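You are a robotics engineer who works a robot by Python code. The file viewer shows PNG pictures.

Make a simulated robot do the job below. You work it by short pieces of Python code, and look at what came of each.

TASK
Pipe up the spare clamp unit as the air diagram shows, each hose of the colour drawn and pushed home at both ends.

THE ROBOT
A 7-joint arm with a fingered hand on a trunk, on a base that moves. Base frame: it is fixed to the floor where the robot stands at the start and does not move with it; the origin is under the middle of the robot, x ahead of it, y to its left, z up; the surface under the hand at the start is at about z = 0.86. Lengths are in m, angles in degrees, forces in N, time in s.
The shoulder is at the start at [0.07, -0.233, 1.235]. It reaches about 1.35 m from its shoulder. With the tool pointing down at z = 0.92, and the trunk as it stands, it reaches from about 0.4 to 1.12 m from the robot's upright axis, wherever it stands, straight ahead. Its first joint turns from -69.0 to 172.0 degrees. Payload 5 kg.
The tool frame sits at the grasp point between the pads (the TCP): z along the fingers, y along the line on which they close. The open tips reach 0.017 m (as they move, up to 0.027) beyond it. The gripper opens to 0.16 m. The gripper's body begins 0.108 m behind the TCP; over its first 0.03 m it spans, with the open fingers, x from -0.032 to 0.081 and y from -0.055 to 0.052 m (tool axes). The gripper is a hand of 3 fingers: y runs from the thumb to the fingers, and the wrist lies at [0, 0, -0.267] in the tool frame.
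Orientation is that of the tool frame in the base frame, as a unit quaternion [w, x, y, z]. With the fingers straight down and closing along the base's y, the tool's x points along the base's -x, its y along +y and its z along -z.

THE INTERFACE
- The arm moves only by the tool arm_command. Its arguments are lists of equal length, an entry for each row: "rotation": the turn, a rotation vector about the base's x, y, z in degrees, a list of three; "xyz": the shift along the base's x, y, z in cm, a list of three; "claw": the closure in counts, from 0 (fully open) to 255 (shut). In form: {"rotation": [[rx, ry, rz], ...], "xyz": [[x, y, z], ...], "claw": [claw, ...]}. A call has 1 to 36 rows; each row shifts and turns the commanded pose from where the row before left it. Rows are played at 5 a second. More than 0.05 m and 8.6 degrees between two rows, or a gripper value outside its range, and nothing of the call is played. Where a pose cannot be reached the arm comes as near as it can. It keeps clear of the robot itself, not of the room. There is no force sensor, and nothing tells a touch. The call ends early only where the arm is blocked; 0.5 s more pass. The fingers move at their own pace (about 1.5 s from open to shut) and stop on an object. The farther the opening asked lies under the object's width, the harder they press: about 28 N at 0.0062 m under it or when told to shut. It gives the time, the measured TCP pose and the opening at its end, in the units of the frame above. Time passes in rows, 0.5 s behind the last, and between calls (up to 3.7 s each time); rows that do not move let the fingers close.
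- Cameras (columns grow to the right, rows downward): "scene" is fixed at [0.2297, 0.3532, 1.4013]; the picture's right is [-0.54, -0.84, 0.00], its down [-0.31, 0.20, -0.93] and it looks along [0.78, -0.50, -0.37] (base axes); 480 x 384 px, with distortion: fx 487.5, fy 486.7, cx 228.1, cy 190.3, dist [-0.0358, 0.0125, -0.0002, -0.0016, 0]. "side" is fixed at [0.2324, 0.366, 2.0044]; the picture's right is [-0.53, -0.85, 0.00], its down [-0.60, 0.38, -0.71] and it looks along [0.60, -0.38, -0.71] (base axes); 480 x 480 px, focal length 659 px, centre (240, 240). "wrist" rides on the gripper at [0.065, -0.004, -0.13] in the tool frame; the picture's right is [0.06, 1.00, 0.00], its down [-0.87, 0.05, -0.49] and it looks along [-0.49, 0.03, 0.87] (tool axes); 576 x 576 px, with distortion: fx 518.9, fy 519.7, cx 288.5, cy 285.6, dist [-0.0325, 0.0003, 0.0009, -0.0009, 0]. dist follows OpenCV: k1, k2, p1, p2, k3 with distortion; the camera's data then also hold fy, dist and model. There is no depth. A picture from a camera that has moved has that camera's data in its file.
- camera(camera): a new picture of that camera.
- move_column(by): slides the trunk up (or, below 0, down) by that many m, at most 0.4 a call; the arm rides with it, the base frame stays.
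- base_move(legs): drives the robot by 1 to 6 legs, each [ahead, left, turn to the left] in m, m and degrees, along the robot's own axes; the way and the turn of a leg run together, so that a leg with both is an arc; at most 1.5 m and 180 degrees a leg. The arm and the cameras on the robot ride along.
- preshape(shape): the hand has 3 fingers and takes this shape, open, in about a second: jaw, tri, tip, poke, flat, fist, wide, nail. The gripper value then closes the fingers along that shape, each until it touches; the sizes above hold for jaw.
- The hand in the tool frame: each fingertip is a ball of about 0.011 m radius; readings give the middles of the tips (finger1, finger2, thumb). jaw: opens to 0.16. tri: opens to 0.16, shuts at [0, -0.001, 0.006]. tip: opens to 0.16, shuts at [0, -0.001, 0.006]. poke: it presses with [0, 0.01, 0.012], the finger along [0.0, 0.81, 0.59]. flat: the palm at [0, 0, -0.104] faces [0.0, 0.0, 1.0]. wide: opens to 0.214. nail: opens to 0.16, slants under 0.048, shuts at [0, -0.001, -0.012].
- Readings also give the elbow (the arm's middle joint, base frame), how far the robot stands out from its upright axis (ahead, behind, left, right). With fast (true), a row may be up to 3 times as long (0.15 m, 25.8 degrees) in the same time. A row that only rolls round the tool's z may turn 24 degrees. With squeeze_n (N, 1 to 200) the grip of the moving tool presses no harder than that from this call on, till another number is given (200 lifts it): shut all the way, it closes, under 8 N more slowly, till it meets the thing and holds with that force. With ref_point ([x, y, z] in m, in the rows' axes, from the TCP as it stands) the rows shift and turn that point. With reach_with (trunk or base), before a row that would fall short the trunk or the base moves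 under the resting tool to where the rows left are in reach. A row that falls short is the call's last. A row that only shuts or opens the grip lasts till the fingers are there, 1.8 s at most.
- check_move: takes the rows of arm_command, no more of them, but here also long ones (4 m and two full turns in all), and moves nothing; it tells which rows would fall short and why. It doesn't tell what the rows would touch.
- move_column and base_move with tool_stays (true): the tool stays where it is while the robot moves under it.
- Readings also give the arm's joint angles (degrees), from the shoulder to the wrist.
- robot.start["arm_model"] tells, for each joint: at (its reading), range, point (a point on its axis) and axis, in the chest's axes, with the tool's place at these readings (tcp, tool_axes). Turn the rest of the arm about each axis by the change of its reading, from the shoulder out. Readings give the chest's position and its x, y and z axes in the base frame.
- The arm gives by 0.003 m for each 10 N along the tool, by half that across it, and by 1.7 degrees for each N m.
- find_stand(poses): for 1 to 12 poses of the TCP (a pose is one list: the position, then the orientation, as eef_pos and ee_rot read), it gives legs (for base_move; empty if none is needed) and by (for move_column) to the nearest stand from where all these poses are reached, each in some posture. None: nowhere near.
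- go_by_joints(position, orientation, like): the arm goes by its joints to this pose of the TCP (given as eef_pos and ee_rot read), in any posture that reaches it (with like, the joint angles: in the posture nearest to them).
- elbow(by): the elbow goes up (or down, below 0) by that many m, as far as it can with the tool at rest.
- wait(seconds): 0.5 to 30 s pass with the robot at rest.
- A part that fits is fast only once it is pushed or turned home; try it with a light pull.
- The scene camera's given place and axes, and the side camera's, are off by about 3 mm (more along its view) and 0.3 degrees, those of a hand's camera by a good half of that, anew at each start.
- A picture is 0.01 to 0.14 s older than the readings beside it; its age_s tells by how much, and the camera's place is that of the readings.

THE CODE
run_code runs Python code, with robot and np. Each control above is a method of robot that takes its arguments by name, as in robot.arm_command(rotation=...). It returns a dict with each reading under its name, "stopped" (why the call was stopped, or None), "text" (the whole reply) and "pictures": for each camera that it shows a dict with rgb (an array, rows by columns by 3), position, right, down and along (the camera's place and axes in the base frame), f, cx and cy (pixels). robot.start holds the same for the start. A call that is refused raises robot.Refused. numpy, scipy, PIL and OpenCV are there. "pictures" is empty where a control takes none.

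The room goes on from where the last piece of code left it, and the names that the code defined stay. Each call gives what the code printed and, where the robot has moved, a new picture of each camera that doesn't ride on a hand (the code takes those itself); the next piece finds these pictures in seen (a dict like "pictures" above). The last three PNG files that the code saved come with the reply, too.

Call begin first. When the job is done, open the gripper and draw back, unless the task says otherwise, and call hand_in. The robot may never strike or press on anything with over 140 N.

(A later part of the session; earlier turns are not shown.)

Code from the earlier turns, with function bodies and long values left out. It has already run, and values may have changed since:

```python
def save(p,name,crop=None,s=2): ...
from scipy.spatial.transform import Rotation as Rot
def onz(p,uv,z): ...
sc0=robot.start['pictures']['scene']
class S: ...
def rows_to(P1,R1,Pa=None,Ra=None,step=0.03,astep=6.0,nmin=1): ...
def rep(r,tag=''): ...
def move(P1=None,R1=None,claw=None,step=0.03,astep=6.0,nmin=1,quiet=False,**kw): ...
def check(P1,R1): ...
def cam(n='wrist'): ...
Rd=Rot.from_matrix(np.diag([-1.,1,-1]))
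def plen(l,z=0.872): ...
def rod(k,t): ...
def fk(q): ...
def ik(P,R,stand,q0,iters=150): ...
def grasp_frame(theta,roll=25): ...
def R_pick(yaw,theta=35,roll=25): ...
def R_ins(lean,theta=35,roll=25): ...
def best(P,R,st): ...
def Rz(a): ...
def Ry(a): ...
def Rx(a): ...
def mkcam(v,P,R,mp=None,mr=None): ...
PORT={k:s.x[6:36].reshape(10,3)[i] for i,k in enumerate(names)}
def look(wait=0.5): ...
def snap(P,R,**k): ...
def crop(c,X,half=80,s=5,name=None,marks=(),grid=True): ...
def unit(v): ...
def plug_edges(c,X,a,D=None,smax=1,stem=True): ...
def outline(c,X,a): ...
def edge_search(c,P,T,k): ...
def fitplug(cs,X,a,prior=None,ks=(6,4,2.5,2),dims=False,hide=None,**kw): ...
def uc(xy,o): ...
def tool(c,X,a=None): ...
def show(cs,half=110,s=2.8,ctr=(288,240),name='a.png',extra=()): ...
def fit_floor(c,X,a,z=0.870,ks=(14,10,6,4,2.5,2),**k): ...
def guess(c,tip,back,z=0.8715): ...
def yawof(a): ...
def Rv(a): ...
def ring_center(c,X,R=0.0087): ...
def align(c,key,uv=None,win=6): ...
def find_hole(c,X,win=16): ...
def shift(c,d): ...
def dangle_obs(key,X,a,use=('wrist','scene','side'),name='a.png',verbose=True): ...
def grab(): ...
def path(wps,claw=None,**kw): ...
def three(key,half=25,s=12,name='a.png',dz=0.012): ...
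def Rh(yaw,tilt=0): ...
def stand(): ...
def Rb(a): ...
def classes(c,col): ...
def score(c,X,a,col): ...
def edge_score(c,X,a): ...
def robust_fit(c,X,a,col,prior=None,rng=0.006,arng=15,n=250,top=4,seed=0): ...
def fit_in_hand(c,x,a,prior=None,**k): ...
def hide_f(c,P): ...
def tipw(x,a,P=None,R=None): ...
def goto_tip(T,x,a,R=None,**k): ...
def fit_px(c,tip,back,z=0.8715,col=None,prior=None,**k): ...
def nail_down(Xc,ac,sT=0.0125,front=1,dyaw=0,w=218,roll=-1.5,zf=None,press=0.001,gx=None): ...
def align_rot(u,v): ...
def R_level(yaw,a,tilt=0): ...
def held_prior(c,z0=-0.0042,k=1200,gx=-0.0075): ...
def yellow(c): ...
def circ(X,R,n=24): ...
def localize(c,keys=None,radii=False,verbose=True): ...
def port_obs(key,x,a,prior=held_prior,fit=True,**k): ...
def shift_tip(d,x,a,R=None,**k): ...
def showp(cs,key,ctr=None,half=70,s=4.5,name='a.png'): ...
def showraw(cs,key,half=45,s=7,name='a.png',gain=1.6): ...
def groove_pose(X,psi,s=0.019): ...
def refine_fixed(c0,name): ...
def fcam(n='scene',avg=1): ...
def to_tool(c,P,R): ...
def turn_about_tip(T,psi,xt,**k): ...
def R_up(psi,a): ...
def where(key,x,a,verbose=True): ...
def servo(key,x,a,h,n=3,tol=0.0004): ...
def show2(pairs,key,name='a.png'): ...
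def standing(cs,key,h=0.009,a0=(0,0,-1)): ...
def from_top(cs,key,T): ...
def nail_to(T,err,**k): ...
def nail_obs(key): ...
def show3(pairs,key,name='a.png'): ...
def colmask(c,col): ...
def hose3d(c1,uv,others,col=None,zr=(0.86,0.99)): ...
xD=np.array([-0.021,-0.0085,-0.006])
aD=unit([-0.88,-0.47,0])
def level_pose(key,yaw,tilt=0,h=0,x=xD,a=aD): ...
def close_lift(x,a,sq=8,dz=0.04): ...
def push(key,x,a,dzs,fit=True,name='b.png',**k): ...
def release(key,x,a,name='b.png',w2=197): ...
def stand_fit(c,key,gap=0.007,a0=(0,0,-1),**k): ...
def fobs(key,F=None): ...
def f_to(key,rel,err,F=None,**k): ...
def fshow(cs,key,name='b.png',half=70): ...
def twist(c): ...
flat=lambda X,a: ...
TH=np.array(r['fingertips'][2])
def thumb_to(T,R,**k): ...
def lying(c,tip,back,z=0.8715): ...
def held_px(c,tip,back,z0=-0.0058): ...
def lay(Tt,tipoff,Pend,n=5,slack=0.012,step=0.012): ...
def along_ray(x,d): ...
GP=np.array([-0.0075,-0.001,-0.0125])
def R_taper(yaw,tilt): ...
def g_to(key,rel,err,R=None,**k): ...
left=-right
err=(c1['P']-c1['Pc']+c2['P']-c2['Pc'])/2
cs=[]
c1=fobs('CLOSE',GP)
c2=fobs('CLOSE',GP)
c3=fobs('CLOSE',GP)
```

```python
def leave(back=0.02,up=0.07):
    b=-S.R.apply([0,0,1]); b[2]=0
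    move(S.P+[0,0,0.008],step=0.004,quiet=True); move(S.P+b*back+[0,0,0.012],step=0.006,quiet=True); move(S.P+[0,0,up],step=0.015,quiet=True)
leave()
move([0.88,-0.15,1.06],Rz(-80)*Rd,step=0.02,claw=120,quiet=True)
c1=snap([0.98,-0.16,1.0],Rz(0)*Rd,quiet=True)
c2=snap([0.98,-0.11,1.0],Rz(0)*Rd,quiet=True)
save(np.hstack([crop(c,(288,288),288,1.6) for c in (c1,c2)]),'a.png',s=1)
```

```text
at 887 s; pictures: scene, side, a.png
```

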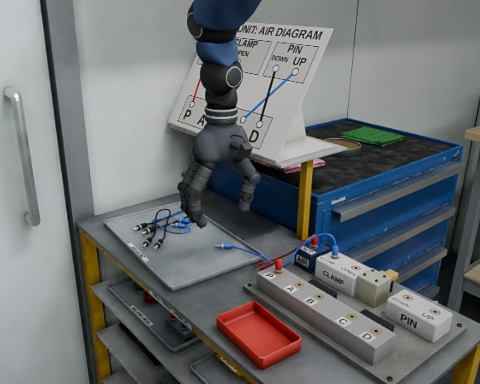

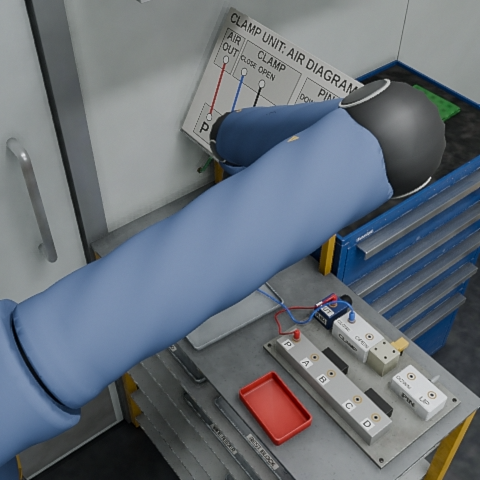

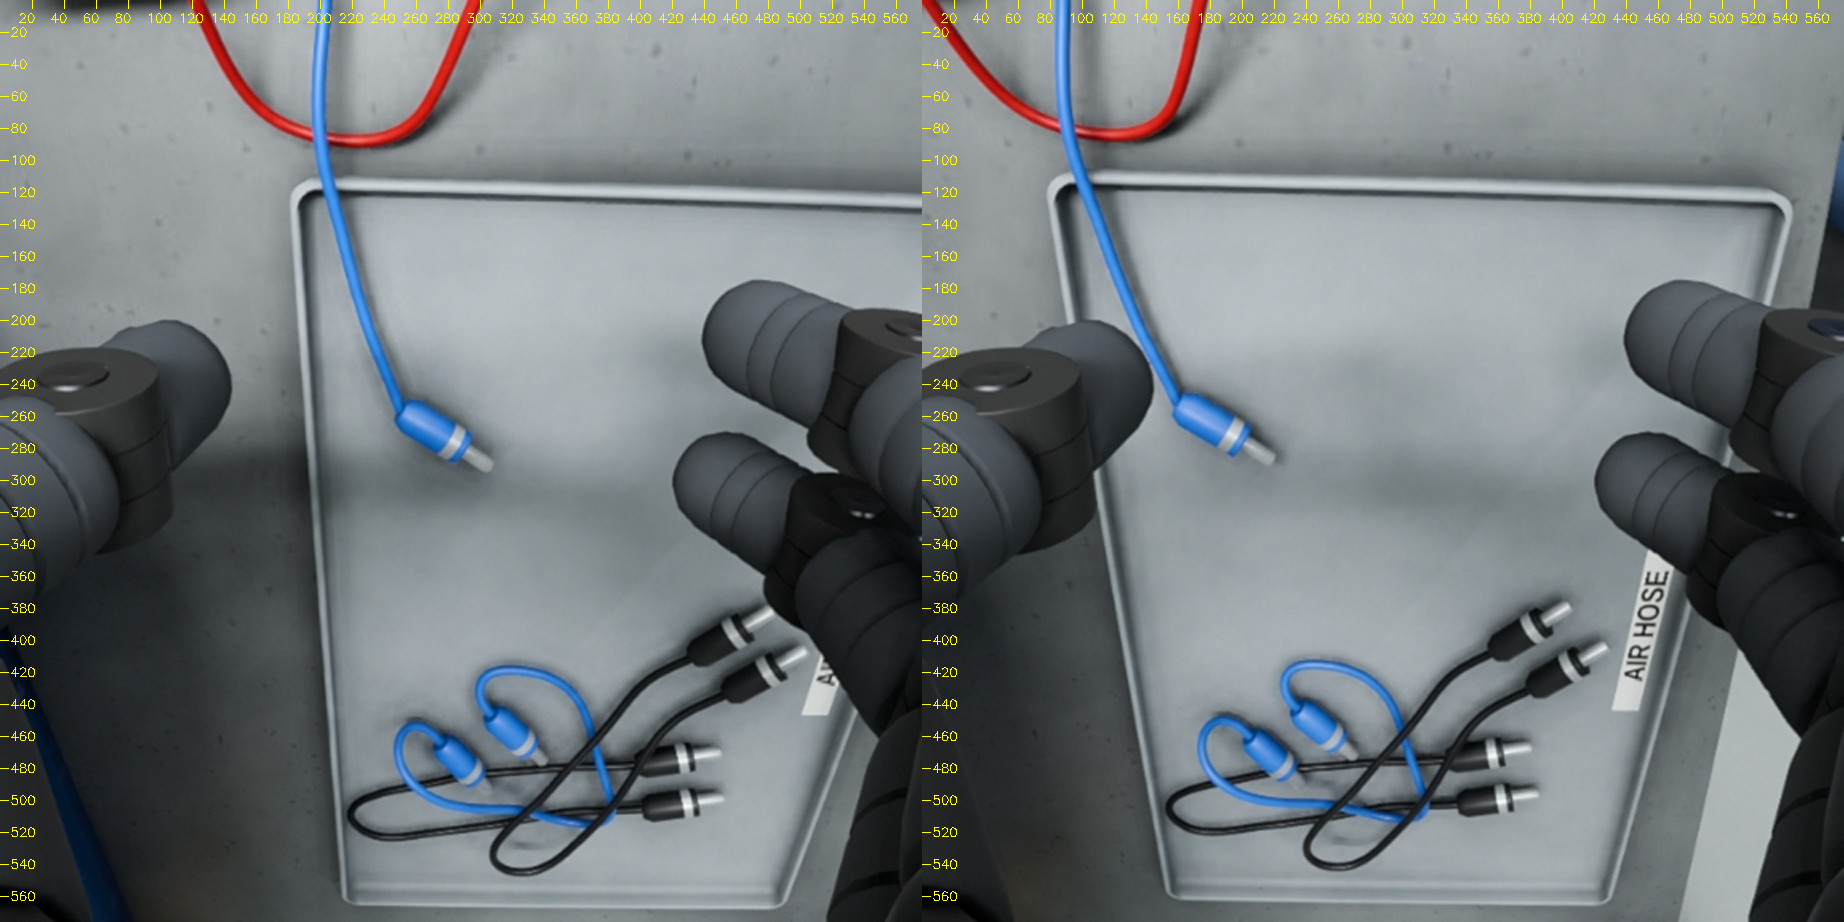

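```python
c=snap([1.04,-0.16,0.935],Rz(60)*Rd,quiet=True)
X,a=lying(c1,(308,292),(251,254)); print(X,a)
print('back rim',[onz(c1,u,0.874) for u in [(187,160),(194,260),(205,420)]],'near rim',[onz(c1,u,0.874) for u in [(230,117),(400,122)]])
for uv in [(243,235),(232,212),(222,185),(212,150),(205,120)]: print(uv,*hose3d(c1,uv,[c2],zr=(0.86,0.89)))
crop(c,(288,288),200,2.5,'b.png',marks=outline(c,X,a))
```

```text
plug [ 1.0563 -0.1568  0.8715] [ 0.5451  0.8382 -0.0165] yaw 57.0 score 5.62
[ 1.0564 -0.1568  0.8715] [0.5452 0.8383 0.    ]
back rim [array([ 0.9896, -0.211 ,  0.874 ]), array([ 1.0452, -0.2093,  0.874 ]), array([ 1.1636, -0.2061,  0.874 ])] near rim [array([ 0.9675, -0.1896,  0.874 ]), array([ 0.9652, -0.108 ,  0.874 ])]
(243, 235) [ 1.0303 -0.1833  0.871 ] 0.9119943380355835
(232, 212) [ 1.0167 -0.1884  0.872 ] 0.9128866791725159
(222, 185) [ 1.0016 -0.193   0.873 ] 0.9213109612464905
(212, 150) [ 0.9836 -0.1974  0.874 ] 0.9345760345458984
(205, 120) [ 0.9689 -0.2007  0.877 ] 0.9694458842277527
at 890 s; pictures: scene, side, b.png
```

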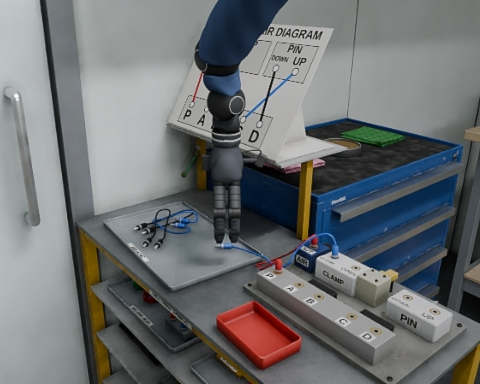

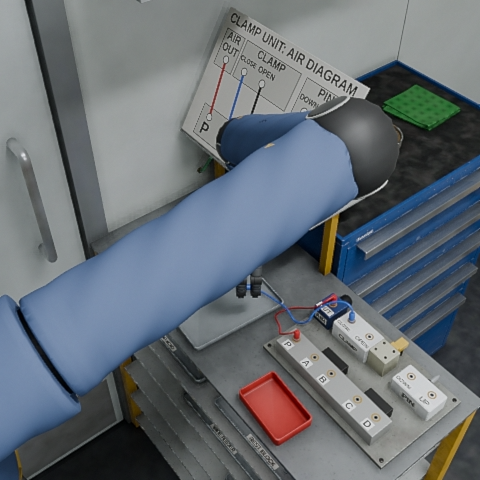

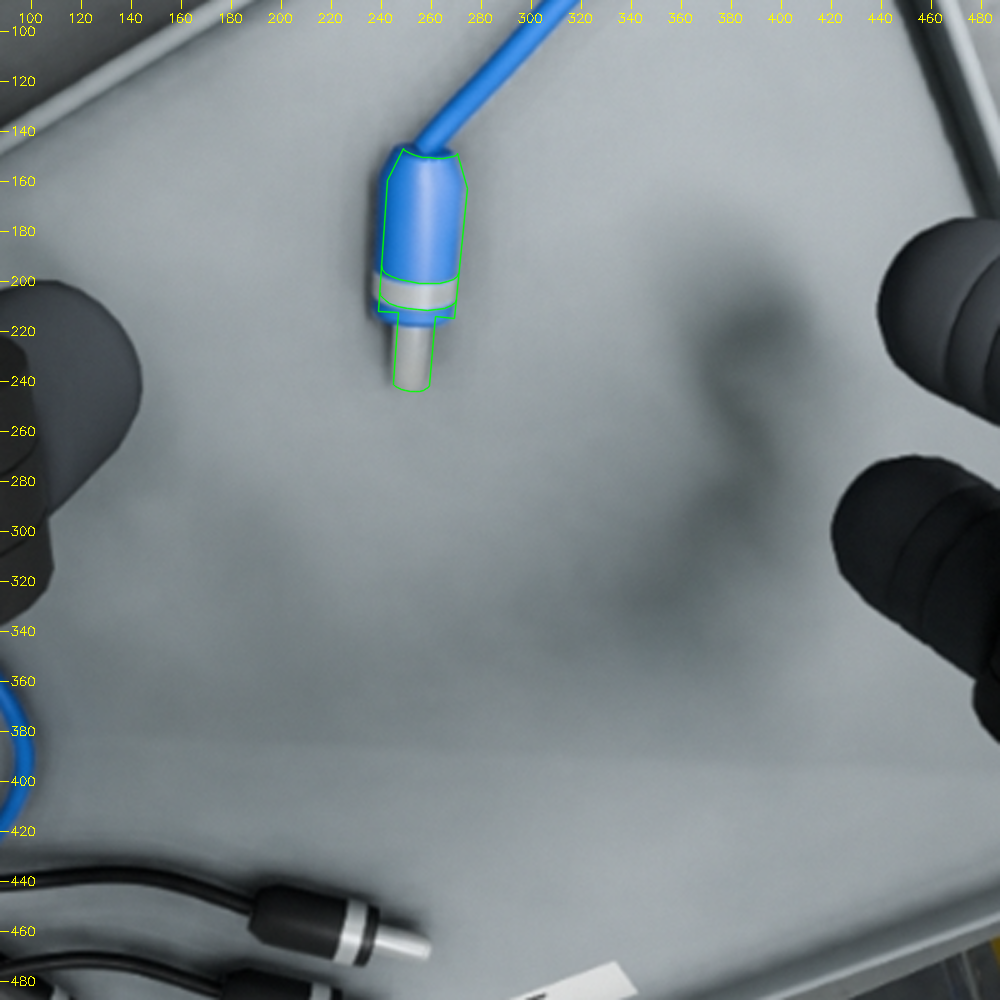

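```python
def nail_down2(Xc,ac,sT=0.0165,dyaw=22,w=203,dy=0.0,roll=-1.5,zf=0.8655,press=0.001):
    ah=unit([ac[0],ac[1],0]); R=Rz(yawof(ah)+dyaw)*Rd*Rx(roll); gt=np.array([-0.0075,-0.001-dy,0])
    G=Xc-sT*ah-R.apply(gt)
    if S.claw!=w: move(claw=w,quiet=True); robot.wait(seconds=1)
    move([G[0],G[1],max(zf+0.04,min(S.P[2],zf+0.08))],R,quiet=True)
    c=snap([G[0],G[1],zf+0.018],R,step=0.012,quiet=True)
    x,a=fit_in_hand(c,*tool(c,Xc,ac),rng=0.004,arng=8,prior=lambda X,a:[(X[2]-Xc[2])*500,(a[2]-ac[2])*10])
    g=x-sT*a-gt; d=S.R.apply([g[0],g[1],0]); d[2]=0; print('corr',d)
    if np.linalg.norm(d)>0.008: show([c],ctr=(288,280)); raise RuntimeError('large correction')
    P=S.P+d; P[2]=zf-press
    move([P[0],P[1],S.P[2]],quiet=True); c0=snap(P,R,step=0.006)
    x,a=fit_in_hand(c0,x-R.inv().apply(P-c['Pc']),a,rng=0.003,arng=6); print(c0['tips'].ravel())
    show([c,c0],half=140,s=3,ctr=(288,270),name='b.png')
    return c0,x,a
X,a=lying(c,(252,244),(257,147))
c0,x,a0=nail_down2(X,a,sT=0.016,dyaw=11,w=203,dy=0.005)
```

```text
plug [ 1.0567 -0.1573  0.8716] [ 0.5359  0.8419 -0.0632] yaw 57.5 score 5.44
 t 895.1 P [ 1.0398 -0.1773  0.9187] err mm [-0.2 -2.  35.2] rot err [-5.1 -0.6 -1.4] w 0.0332 stop stopped in row 4: the arm was blocked; the commanded pose is now the measured one q [101.4, 3.8, -126.6, 91.4, -55.1, 5.7, -64.7]
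time: 895.1
eef_pos: [1.0398, -0.1773, 0.9187]
ee_rot: [-0.028, -0.552, 0.833, -0.029]
gripper_width: 0.0332
shape: nail
fingertips: [[0.0151, 0.0269, -0.012], [-0.0144, 0.0267, -0.0115], [-0.0004, -0.0276, -0.0128]]
joint angles: [101.4, 3.8, -126.6, 91.4, -55.1, 5.7, -64.7]
elbow: [0.7013, -0.0625, 1.5189]
joints allow a turn about the tool's z of: [250.0, -110.0]
trunk travel left (down, up): [-0.821, 0.119]
robot x, y, heading: [0.8793, 0.5817, -84.7]
stands out: [0.843, 0.28, 0.28, 0.327]
chest position: [0.8811, 0.5729, 1.4291]
chest axes: [[0.0922, -0.9957, -0.0055], [0.9957, 0.0922, 0.0016], [-0.0011, -0.0056, 1.0]]
stopped in row 4: the arm was blocked; the commanded pose is now the measured one
Traceback (most recent call last):
  File "code138", line 16, in <module>
    c0,x,a0=nail_down2(X,a,sT=0.016,dyaw=11,w=203,dy=0.005)
            ~~~~~~~~~~^^^^^^^^^^^^^^^^^^^^^^^^^^^^^^^^^^^^^
  File "code138", line 6, in nail_down2
    c=snap([G[0],G[1],zf+0.018],R,step=0.012,quiet=True)
  File "code14", line 14, in snap
    move(P,R,**k); return look()
    ~~~~^^^^^^^^^
  File "code4", line 24, in move
    raise RuntimeError('stopped')
RuntimeError: stopped
at 895 s; pictures: scene, side
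```

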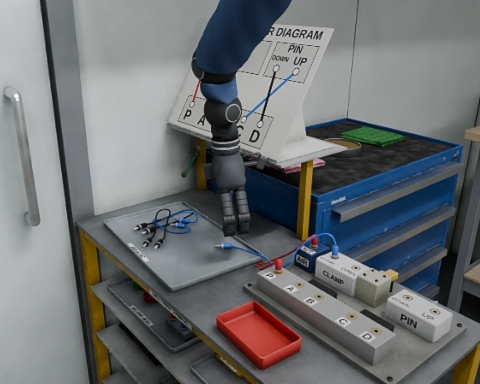

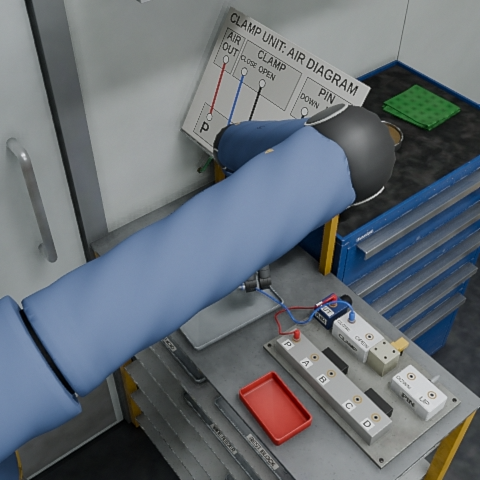

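```python
move(S.P+[0,0.01,0.02],step=0.007,quiet=True)
move([1.04,-0.11,0.96],Rz(68)*Rd,step=0.012)
move([0.95,-0.02,1.0],Rz(0)*Rd,step=0.02,quiet=True)
sc=fcam(); 
A_=np.asarray(sc0['rgb'],float); B_=np.asarray(sc['rgb'],float)
save(np.hstack([A_[10:210,150:350],B_[10:210,150:350],np.clip(np.abs(A_-B_)[10:210,150:350]*3,0,255)]),'b.png',s=3)
```

```text
t 898.0 P [ 1.0396 -0.1073  0.9608] err mm [-0.4  2.7  0.8] rot err [0.4 0.2 0.1] w 0.0332 stop None q [103.8, 6.2, -122.7, 99.2, -57.5, 9.1, -61.3]
at 901 s; pictures: scene, side, b.png
```

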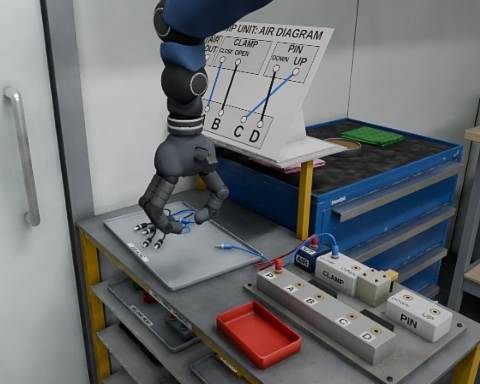

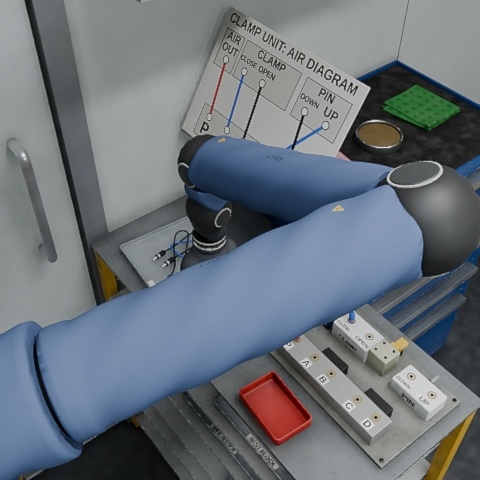

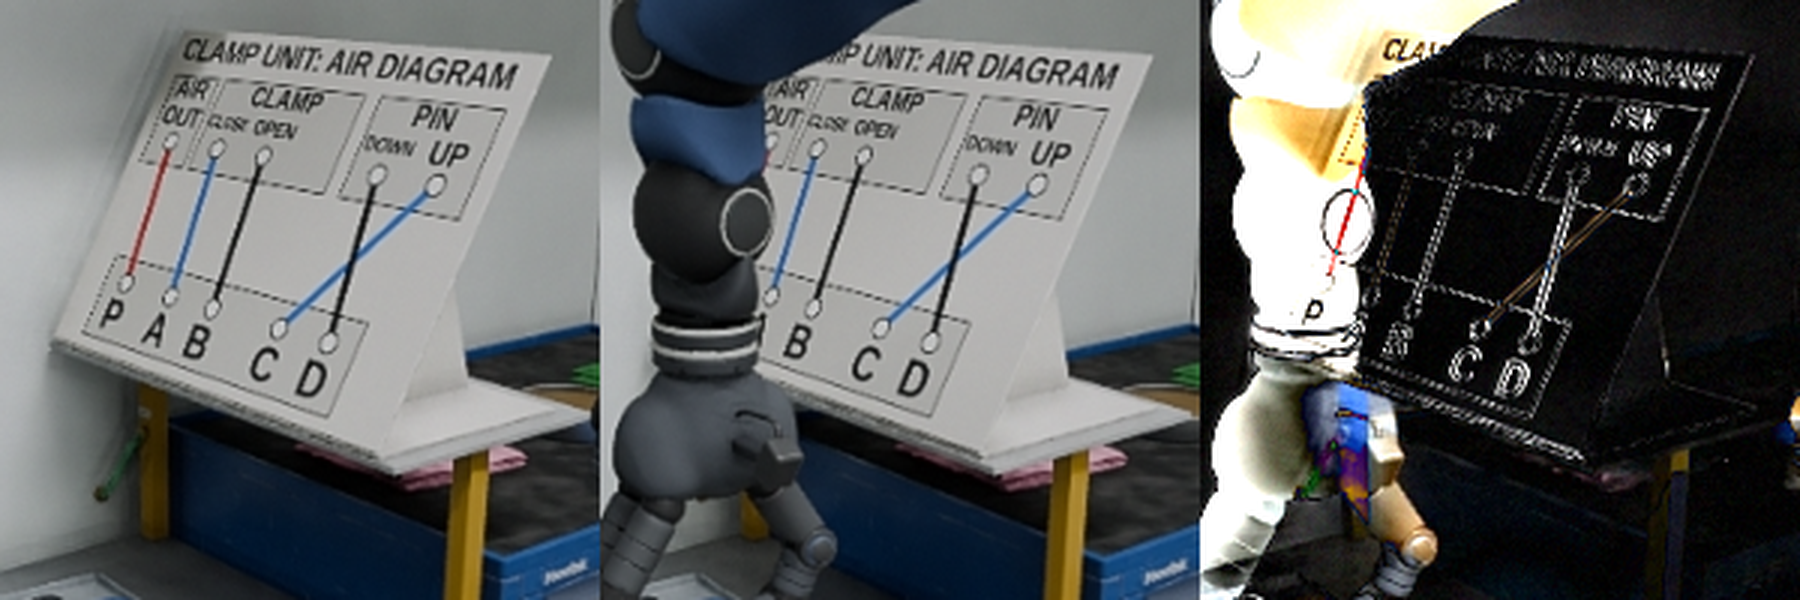

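```python
def shelf_clear(P,R):
    """least distance in y of hand camera / wrist from the shelf's front edge (only where x>0.95)"""
    pts=[[0.095,y,z] for y in(-0.022,0.022) for z in(-0.12,-0.18)]+[[0.045*np.cos(t),0.056*np.sin(t),z] for t in np.arange(0,6.3,0.5) for z in(-0.12,-0.2,-0.3)]
    W=np.array(P)+R.apply(pts); W=W[W[:,0]>0.95]
    return 9 if not len(W) else round((W[:,1]-(-0.25+(W[:,0]-0.97)*0.094)).min(),3)
print('that pose had',shelf_clear([1.04,-0.176,0.9],Rz(68)*Rd))
robot.preshape(shape='jaw'); S.claw=0
Rp=Rz(10)*Rd*Rx(-8); M=np.array([1.035,-0.1955,0.8790]); print(shelf_clear(M-Rp.apply(TH),Rp))
thumb_to(M+[0,0,0.06],Rp,quiet=True); thumb_to(M+[0,0,0.018],Rp,step=0.012,quiet=True); c0=look(); sc=fcam()
crop(sc,M,40,8,'b.png',marks=[M])
```

```text
that pose had -0.027
0.044
at 905 s; pictures: scene, side, b.png
```

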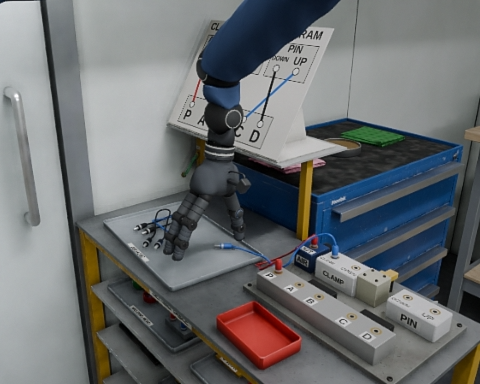

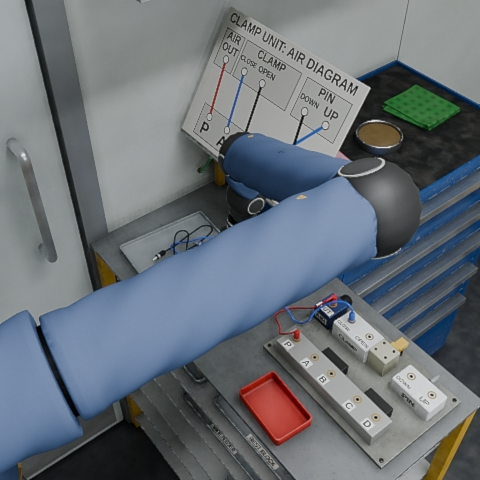

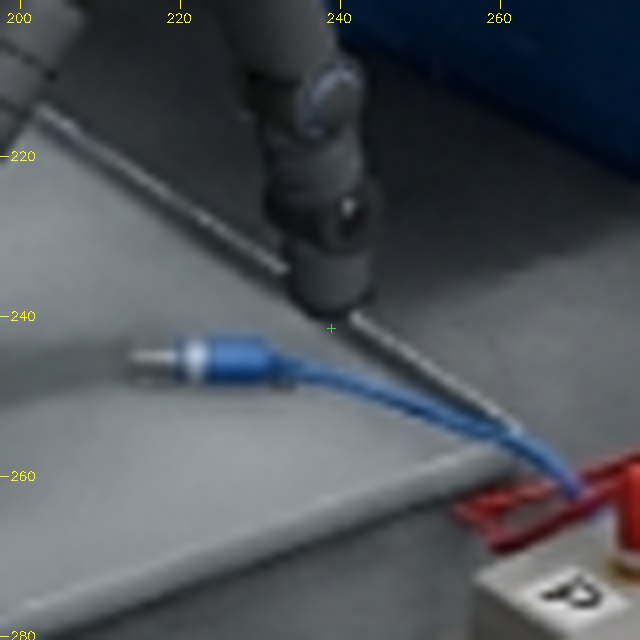

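```python
ims=[]
thumb_to(M+[0,0.001,0],Rp,step=0.006,quiet=True); ims.append(crop(fcam(),(225,245),40,6))
for d in ([0,0.02,0],[-0.002,0.035,0],[-0.004,0.05,0]):
    thumb_to(M+d,Rp,step=0.005,quiet=True); ims.append(crop(fcam(),(225,245),40,6))
save(np.hstack(ims),'b.png',s=1)
```

```text
at 910 s; pictures: scene, side, b.png
```

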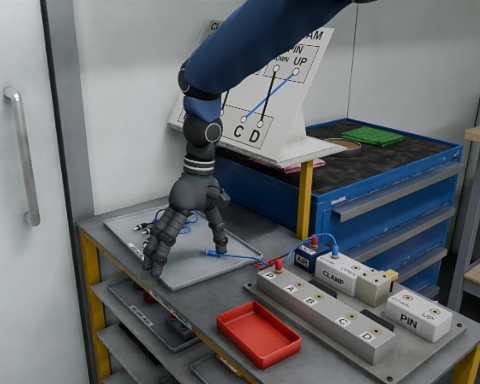

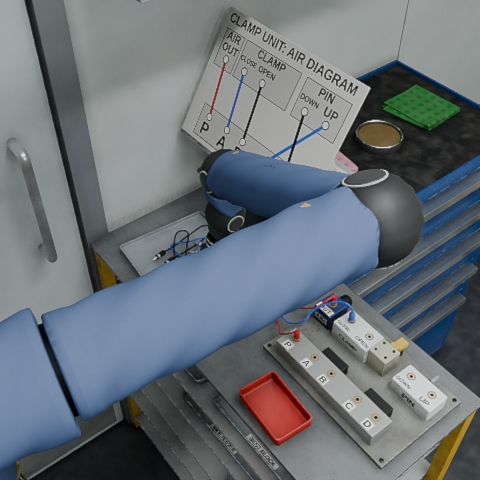

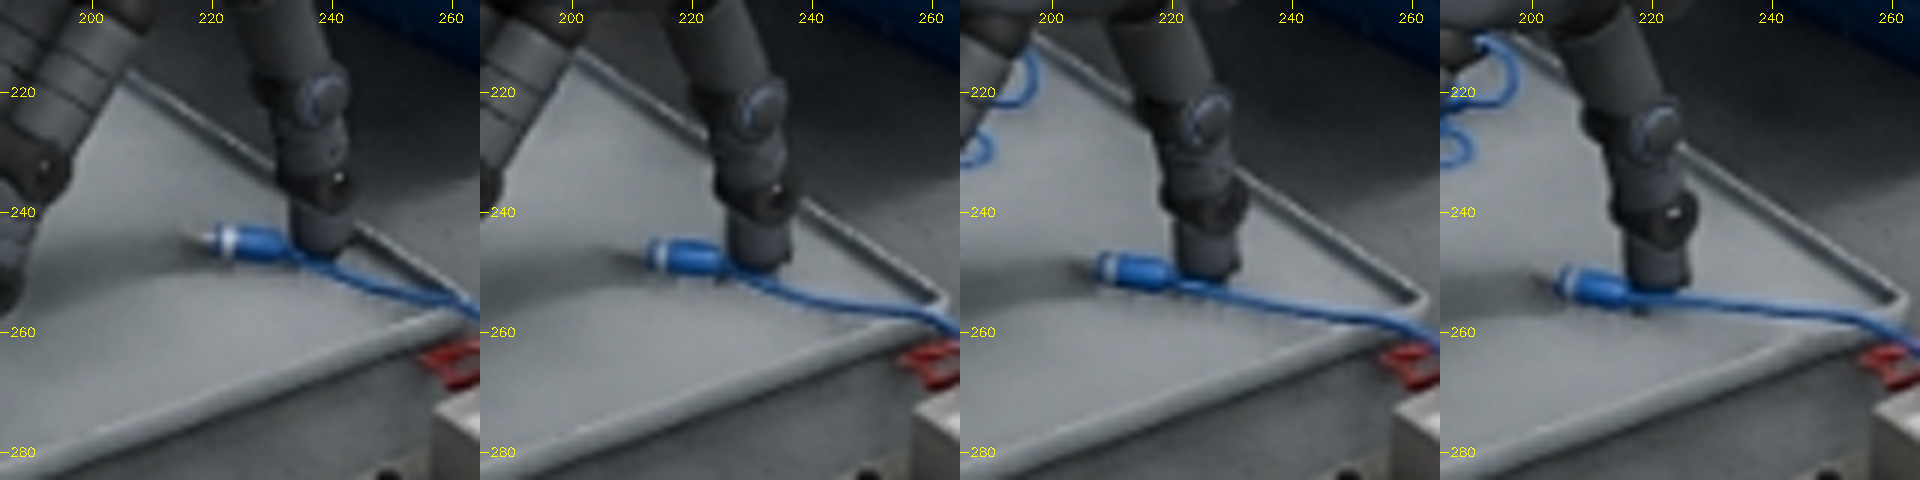

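```python
thumb_to(M+[-0.004,0.056,0],Rp,step=0.005,quiet=True)
thumb_to(M+[-0.003,0.054,0.05],Rp,step=0.01,quiet=True)
move([1.04,-0.11,0.95],Rz(20)*Rd,quiet=True)
robot.preshape(shape='nail'); S.claw=0; move(claw=120,quiet=True); c=look(1.2)
crop(c,(288,230),220,2.2,'b.png')
```

```text
at 918 s; pictures: scene, side, b.png
```

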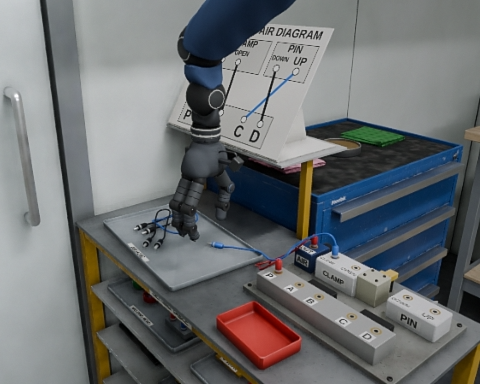

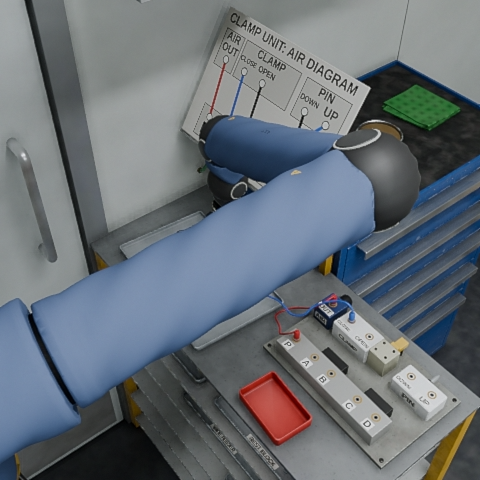

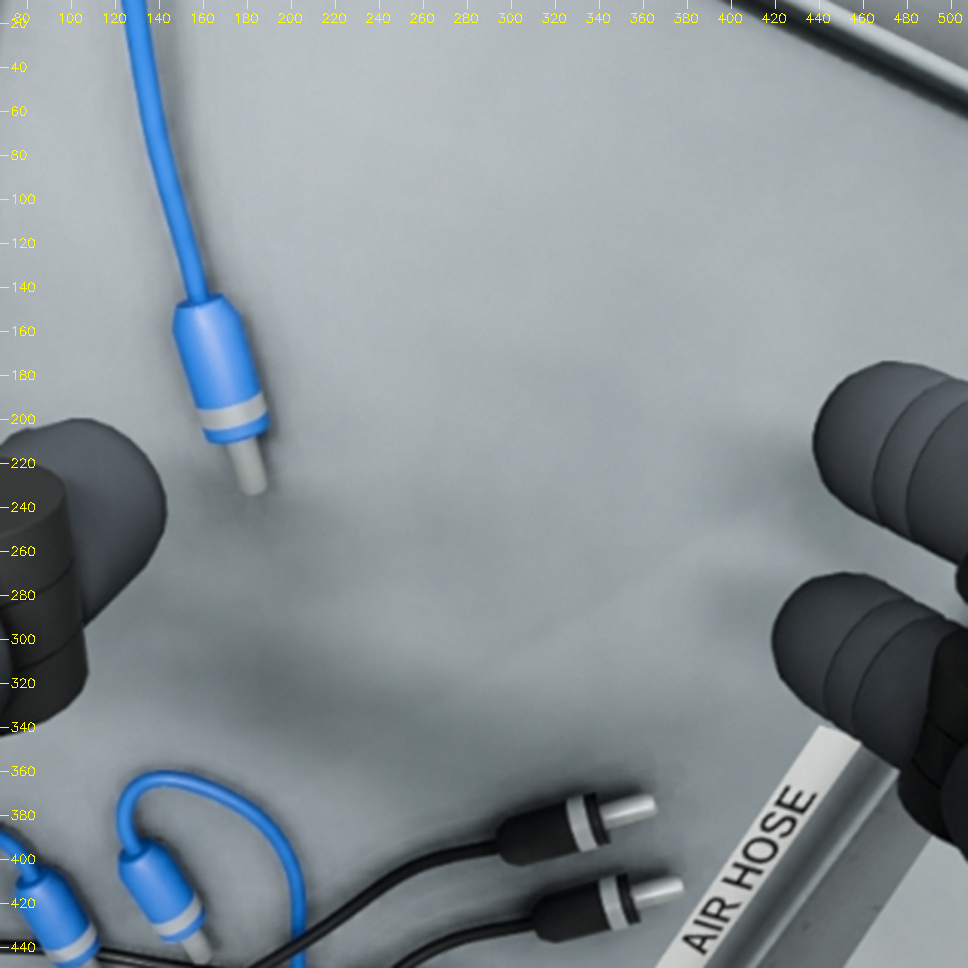

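```python
X,a=lying(c,(184,234),(158,145)); print(X,a)
def gripD_pose(X,a,sT,dyaw,dy=0):
    R=Rz(yawof(a)+dyaw)*Rd; return X-sT*a-R.apply([-0.0075,-0.001-dy,0]),R
cl=shelf_clear(*gripD_pose(X,a,0.016,12,0.004)); print('shelf',cl)
assert cl>0.006
c0,x,a0=nail_down2(X,a,sT=0.016,dyaw=12,w=205,dy=0.004)
```

```text
plug [ 1.0729 -0.1473  0.8716] [ 0.8431  0.536  -0.0433] yaw 32.4 score 5.54
[ 1.0732 -0.1473  0.8715] [0.8439 0.5365 0.    ]
shelf 0.008
plug world [ 1.0723 -0.1495  0.8732] [ 0.8283  0.5552 -0.0754] tool [-0.0199 -0.0103  0.0095] [-0.9785 -0.19    0.0802] score 5.39
corr [-0.0007 -0.0039  0.    ]
 t 926.1 P [ 1.0519 -0.1589  0.8636] err mm [ 1.8  2.6 -0.9] rot err [ 1.1 -0.3  0.2] w 0.0303 stop None q [93.8, 3.1, -124.4, 84.4, -57.1, 8.8, -47.3]
plug world [ 1.0711 -0.1504  0.8741] [ 0.8246  0.5595 -0.0833] tool [-0.0216 -0.0073 -0.0095] [-0.9787 -0.1854  0.0879] score 5.52
[ 0.0152  0.0255 -0.011  -0.0145  0.0262 -0.0121 -0.0003 -0.027  -0.0128]
at 927 s; pictures: scene, side, b.png
```

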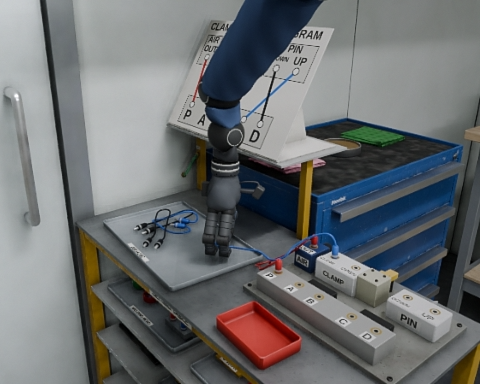

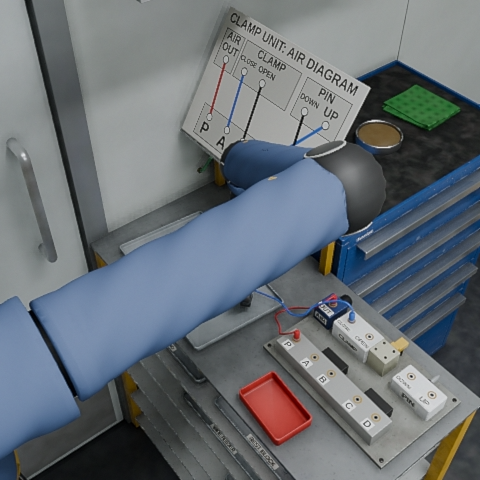

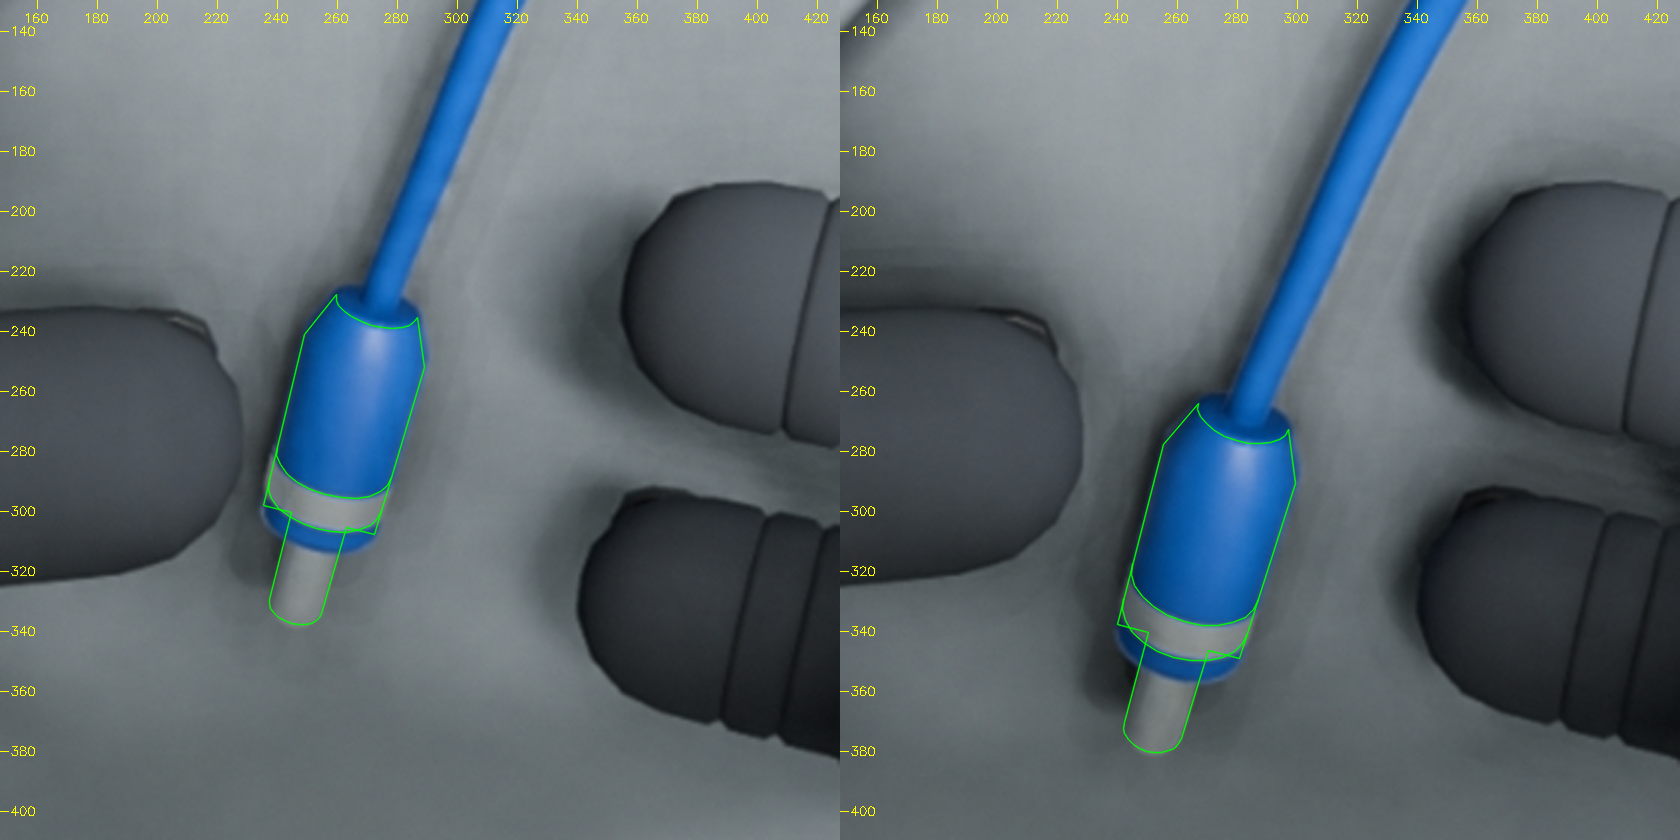

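```python
print(np.round((c0['P']-c0['Pc'])*1e3,1), np.round(np.degrees((c0['R']*c0['Rc'].inv()).as_rotvec()),2))
for dz in (0.0,0.001,0.001):
    c=snap(S.P+[0,0,dz],S.R); print(np.round((c['P']-c['Pc'])*1e3,1), np.round(np.degrees((c['R']*c['Rc'].inv()).as_rotvec()),2))
sc=fcam(); save(np.hstack([crop(c,(288,270),140,2.5),crop(sc,(230,205),70,5)]),'b.png',s=1)
```

```text
[0.4 1.5 0.1] [ 0.71 -0.17  0.26]
 t 926.9 P [ 1.0517 -0.1589  0.8638] err mm [ 1.6  2.6 -0.7] rot err [ 1.1 -0.3  0.3] w 0.0303 stop None q [93.9, 3.1, -124.4, 84.5, -57.1, 8.7, -47.3]
[0.3 1.4 0.1] [ 0.72 -0.17  0.26]
 t 928.1 P [ 1.0507 -0.1584  0.8659] err mm [0.6 3.1 0.4] rot err [ 1.1 -0.3  0.3] w 0.0303 stop None q [93.9, 3.2, -124.4, 84.7, -57.2, 8.7, -47.2]
[0.6 2.  0.3] [ 0.74 -0.19  0.25]
 t 929.0 P [ 1.0508 -0.1585  0.8667] err mm [0.7 3.  0.2] rot err [ 1.1 -0.3  0.3] w 0.0303 stop None q [94.0, 3.2, -124.3, 84.8, -57.2, 8.7, -47.2]
[0.2 1.9 0.1] [ 0.71 -0.17  0.25]
at 930 s; pictures: scene, side, b.png
```

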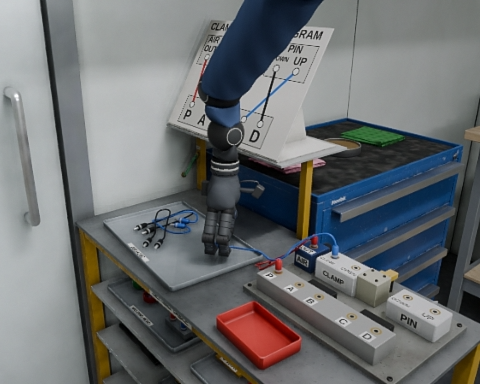

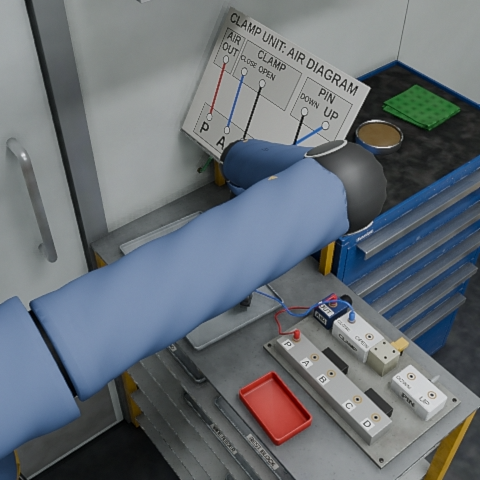

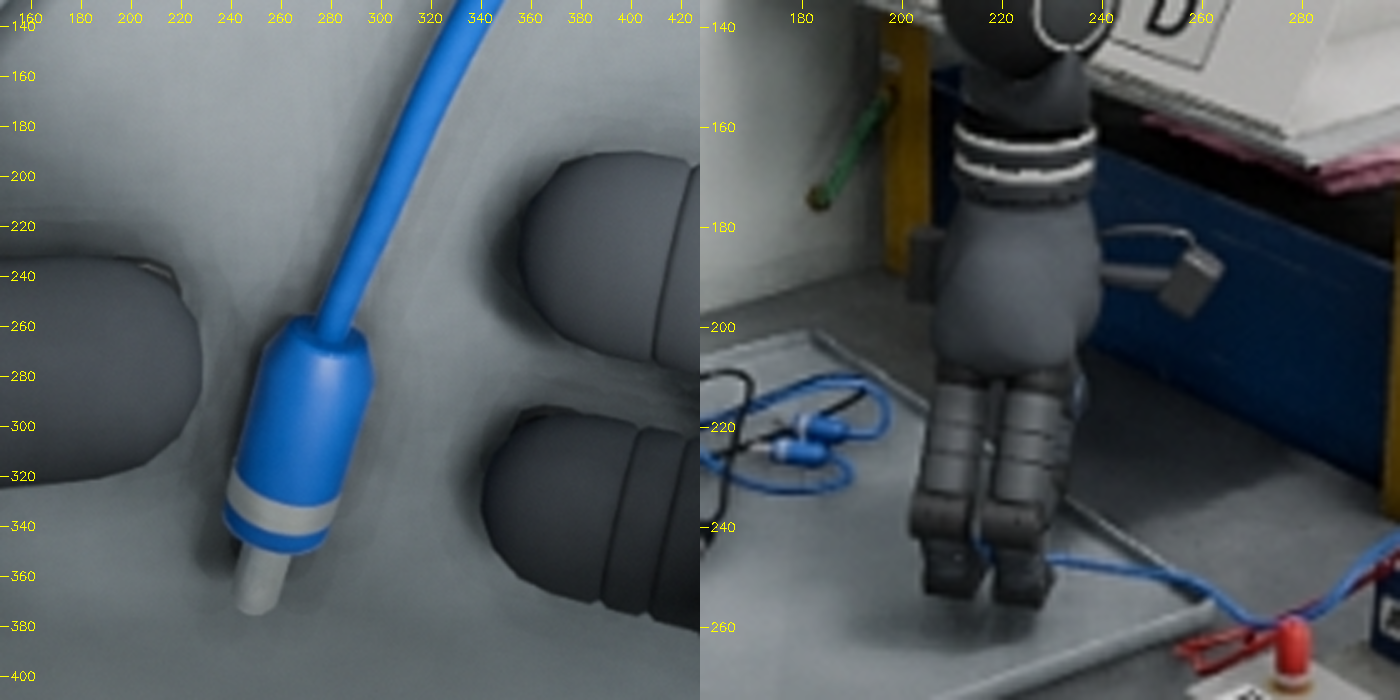

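```python
Rn=S.R; Pn=S.P.copy()
S.P=S.P+[0.003,0.0023,0.0019]; S.R=Rot.from_rotvec(np.radians([0.9,-0.5,0.6]))*S.R
c0=snap([S.P[0],S.P[1]-0.001,0.8645],Rn,step=0.002)
x,a0=fit_in_hand(c0,x,a0,rng=0.003,arng=6)
def close_lift2(c0,sq=8,dz=0.04,dxy=(0,0)):
    move(claw=255,squeeze_n=sq,quiet=True); c1=look(2.0); print('tips',c1['tips'].ravel(),c1['w'])
    move(S.P+[0,0,0.016],step=0.004,quiet=True); c2=snap(S.P+[dxy[0],dxy[1],dz-0.016],S.R,step=0.008,quiet=True); print('tips',c2['tips'].ravel(),c2['w'])
    best_=None
    for x0,a0 in ((xD,aD),(np.array([-0.029,-0.0065,-0.0055]),unit([-0.99,-0.14,0])),(np.array([-0.025,-0.008,-0.0055]),unit([-0.95,-0.31,0])),(np.array([-0.021,-0.0135,-0.0055]),unit([-0.85,-0.53,0]))):
        x,a=fit_in_hand(c2,x0,a0,prior=held_prior(c2,-0.006),rng=0.003,arng=8)
        if best_ is None or robust_fit.s>best_[0]: best_=(robust_fit.s,x,a,c2['fit'])
    _,x,a,c2['fit']=best_; c2['ft']=(x,a)
    show([c0,c1,c2],half=110,s=2.9,ctr=(280,300),name='b.png'); return x,a
x,a=close_lift2(c0,dxy=(-0.012,0.012))
```

```text
t 930.3 P [ 1.0509 -0.1601  0.8624] err mm [-2.2  0.1 -2.1] rot err [ 0.2  0.2 -0.2] w 0.0303 stop None q [93.8, 2.8, -124.5, 84.7, -57.4, 7.7, -46.3]
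plug world [ 1.0715 -0.1508  0.8746] [ 0.8218  0.5618 -0.0946] tool [-0.0213 -0.007  -0.0111] [-0.9806 -0.1751  0.0881] score 5.5
tips [ 0.0155  0.0065 -0.0122 -0.0149  0.0099 -0.0105  0.0001 -0.0171 -0.0138] 0.0006
tips [ 0.0155  0.0065 -0.0122 -0.0149  0.0099 -0.0105  0.     -0.0163 -0.0128] 0.0
plug world [ 1.0613 -0.1363  0.9103] [ 0.8269  0.5556 -0.087 ] tool [-0.0238 -0.007  -0.0074] [-0.9798 -0.1833  0.08  ] score 4.52
plug world [ 1.0626 -0.135   0.908 ] [ 0.8317  0.55   -0.0757] tool [-0.0257 -0.007  -0.0051] [-0.9793 -0.1903  0.0684] score 4.62
plug world [ 1.0626 -0.135   0.908 ] [ 0.8317  0.5503 -0.0739] tool [-0.0257 -0.0071 -0.0051] [-0.9795 -0.1899  0.0667] score 4.63
plug world [ 1.0635 -0.1356  0.9072] [ 0.8711  0.4827 -0.0909] tool [-0.0259 -0.0082 -0.0044] [-0.9604 -0.2663  0.0815] score 4.37
at 938 s; pictures: scene, side, b.png
```

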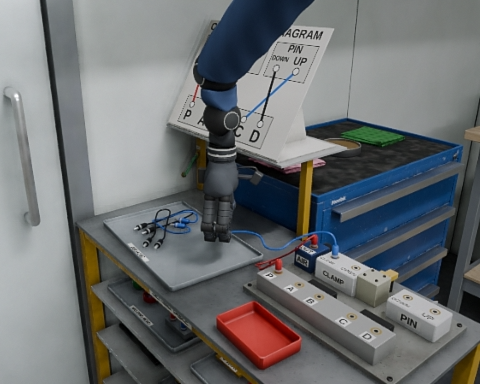

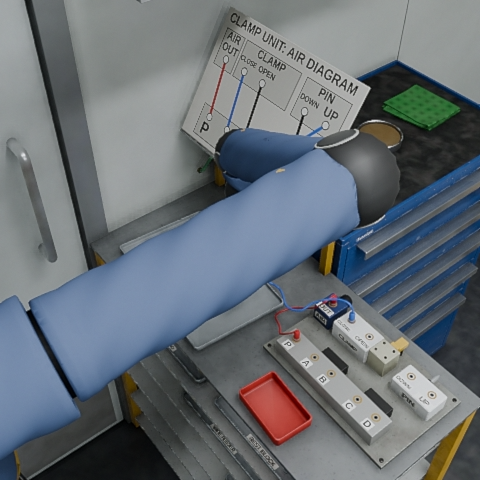

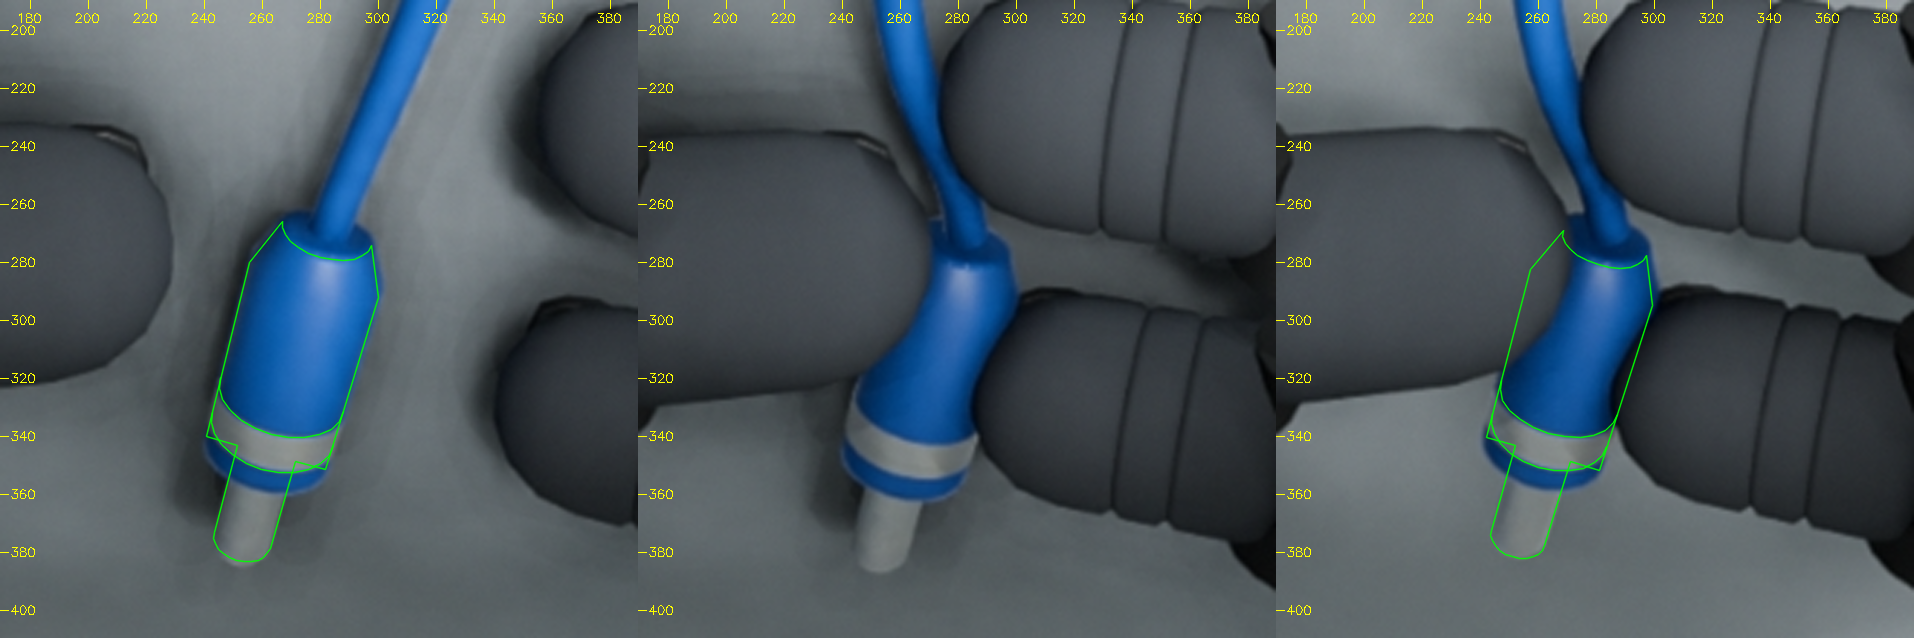

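```python
move([0.99,-0.12,0.94],step=0.012,quiet=True)
move([0.92,-0.14,1.02],Rz(10)*Rd,step=0.015,quiet=True)
move([0.84,-0.18,1.06],Rz(-80)*Rd,step=0.015,quiet=True); sc=fcam()
Pl,Rl=level_pose('A',-30,4,0.08,x,a); print(check(Pl,Rl))
move(Pl,Rl,step=0.02,astep=5)
c,x,a,e=port_obs('A',x,a,prior=lambda c:held_prior(c,-0.0062)); sd=fcam('side')
save(np.hstack([crop(sc,(290,230),80,4),crop(c,(288,350),200,1.6,marks=outline(c,*c['fit'])+[PORT['A']]),crop(sd,(320,340),80,4)]),'b.png',s=1)
```

```text
every row is in reach
fingertips at the last pose, as now bent (base frame): [[0.788, -0.169, 1.041], [0.782, -0.177, 1.012], [0.796, -0.151, 1.022]]
 t 951.2 P [ 0.7982 -0.1717  1.0243] err mm [-3.  -0.7 -2.2] rot err [ 0.3 -0.5  0.1] w 0.0 stop None q [48.0, 64.6, -86.9, 113.1, 17.3, 10.3, 138.8]
plug world [ 0.7935 -0.1651  1.0011] [ 0.0392 -0.0015 -0.9992] tool [-0.0239 -0.0072 -0.0066] [-0.9741 -0.2033  0.0994] score 4.59
localize ['A', 'CLOSE', 'OPEN'] d mm [-2.4 -0.6 -1.4] rot [ 0.02  0.04 -0.05] res 0.02 
tip-hole mm [-4.6 -0.1 79.3] axis [ 0.0386 -0.0012 -0.9993]
at 952 s; pictures: scene, side, b.png
```

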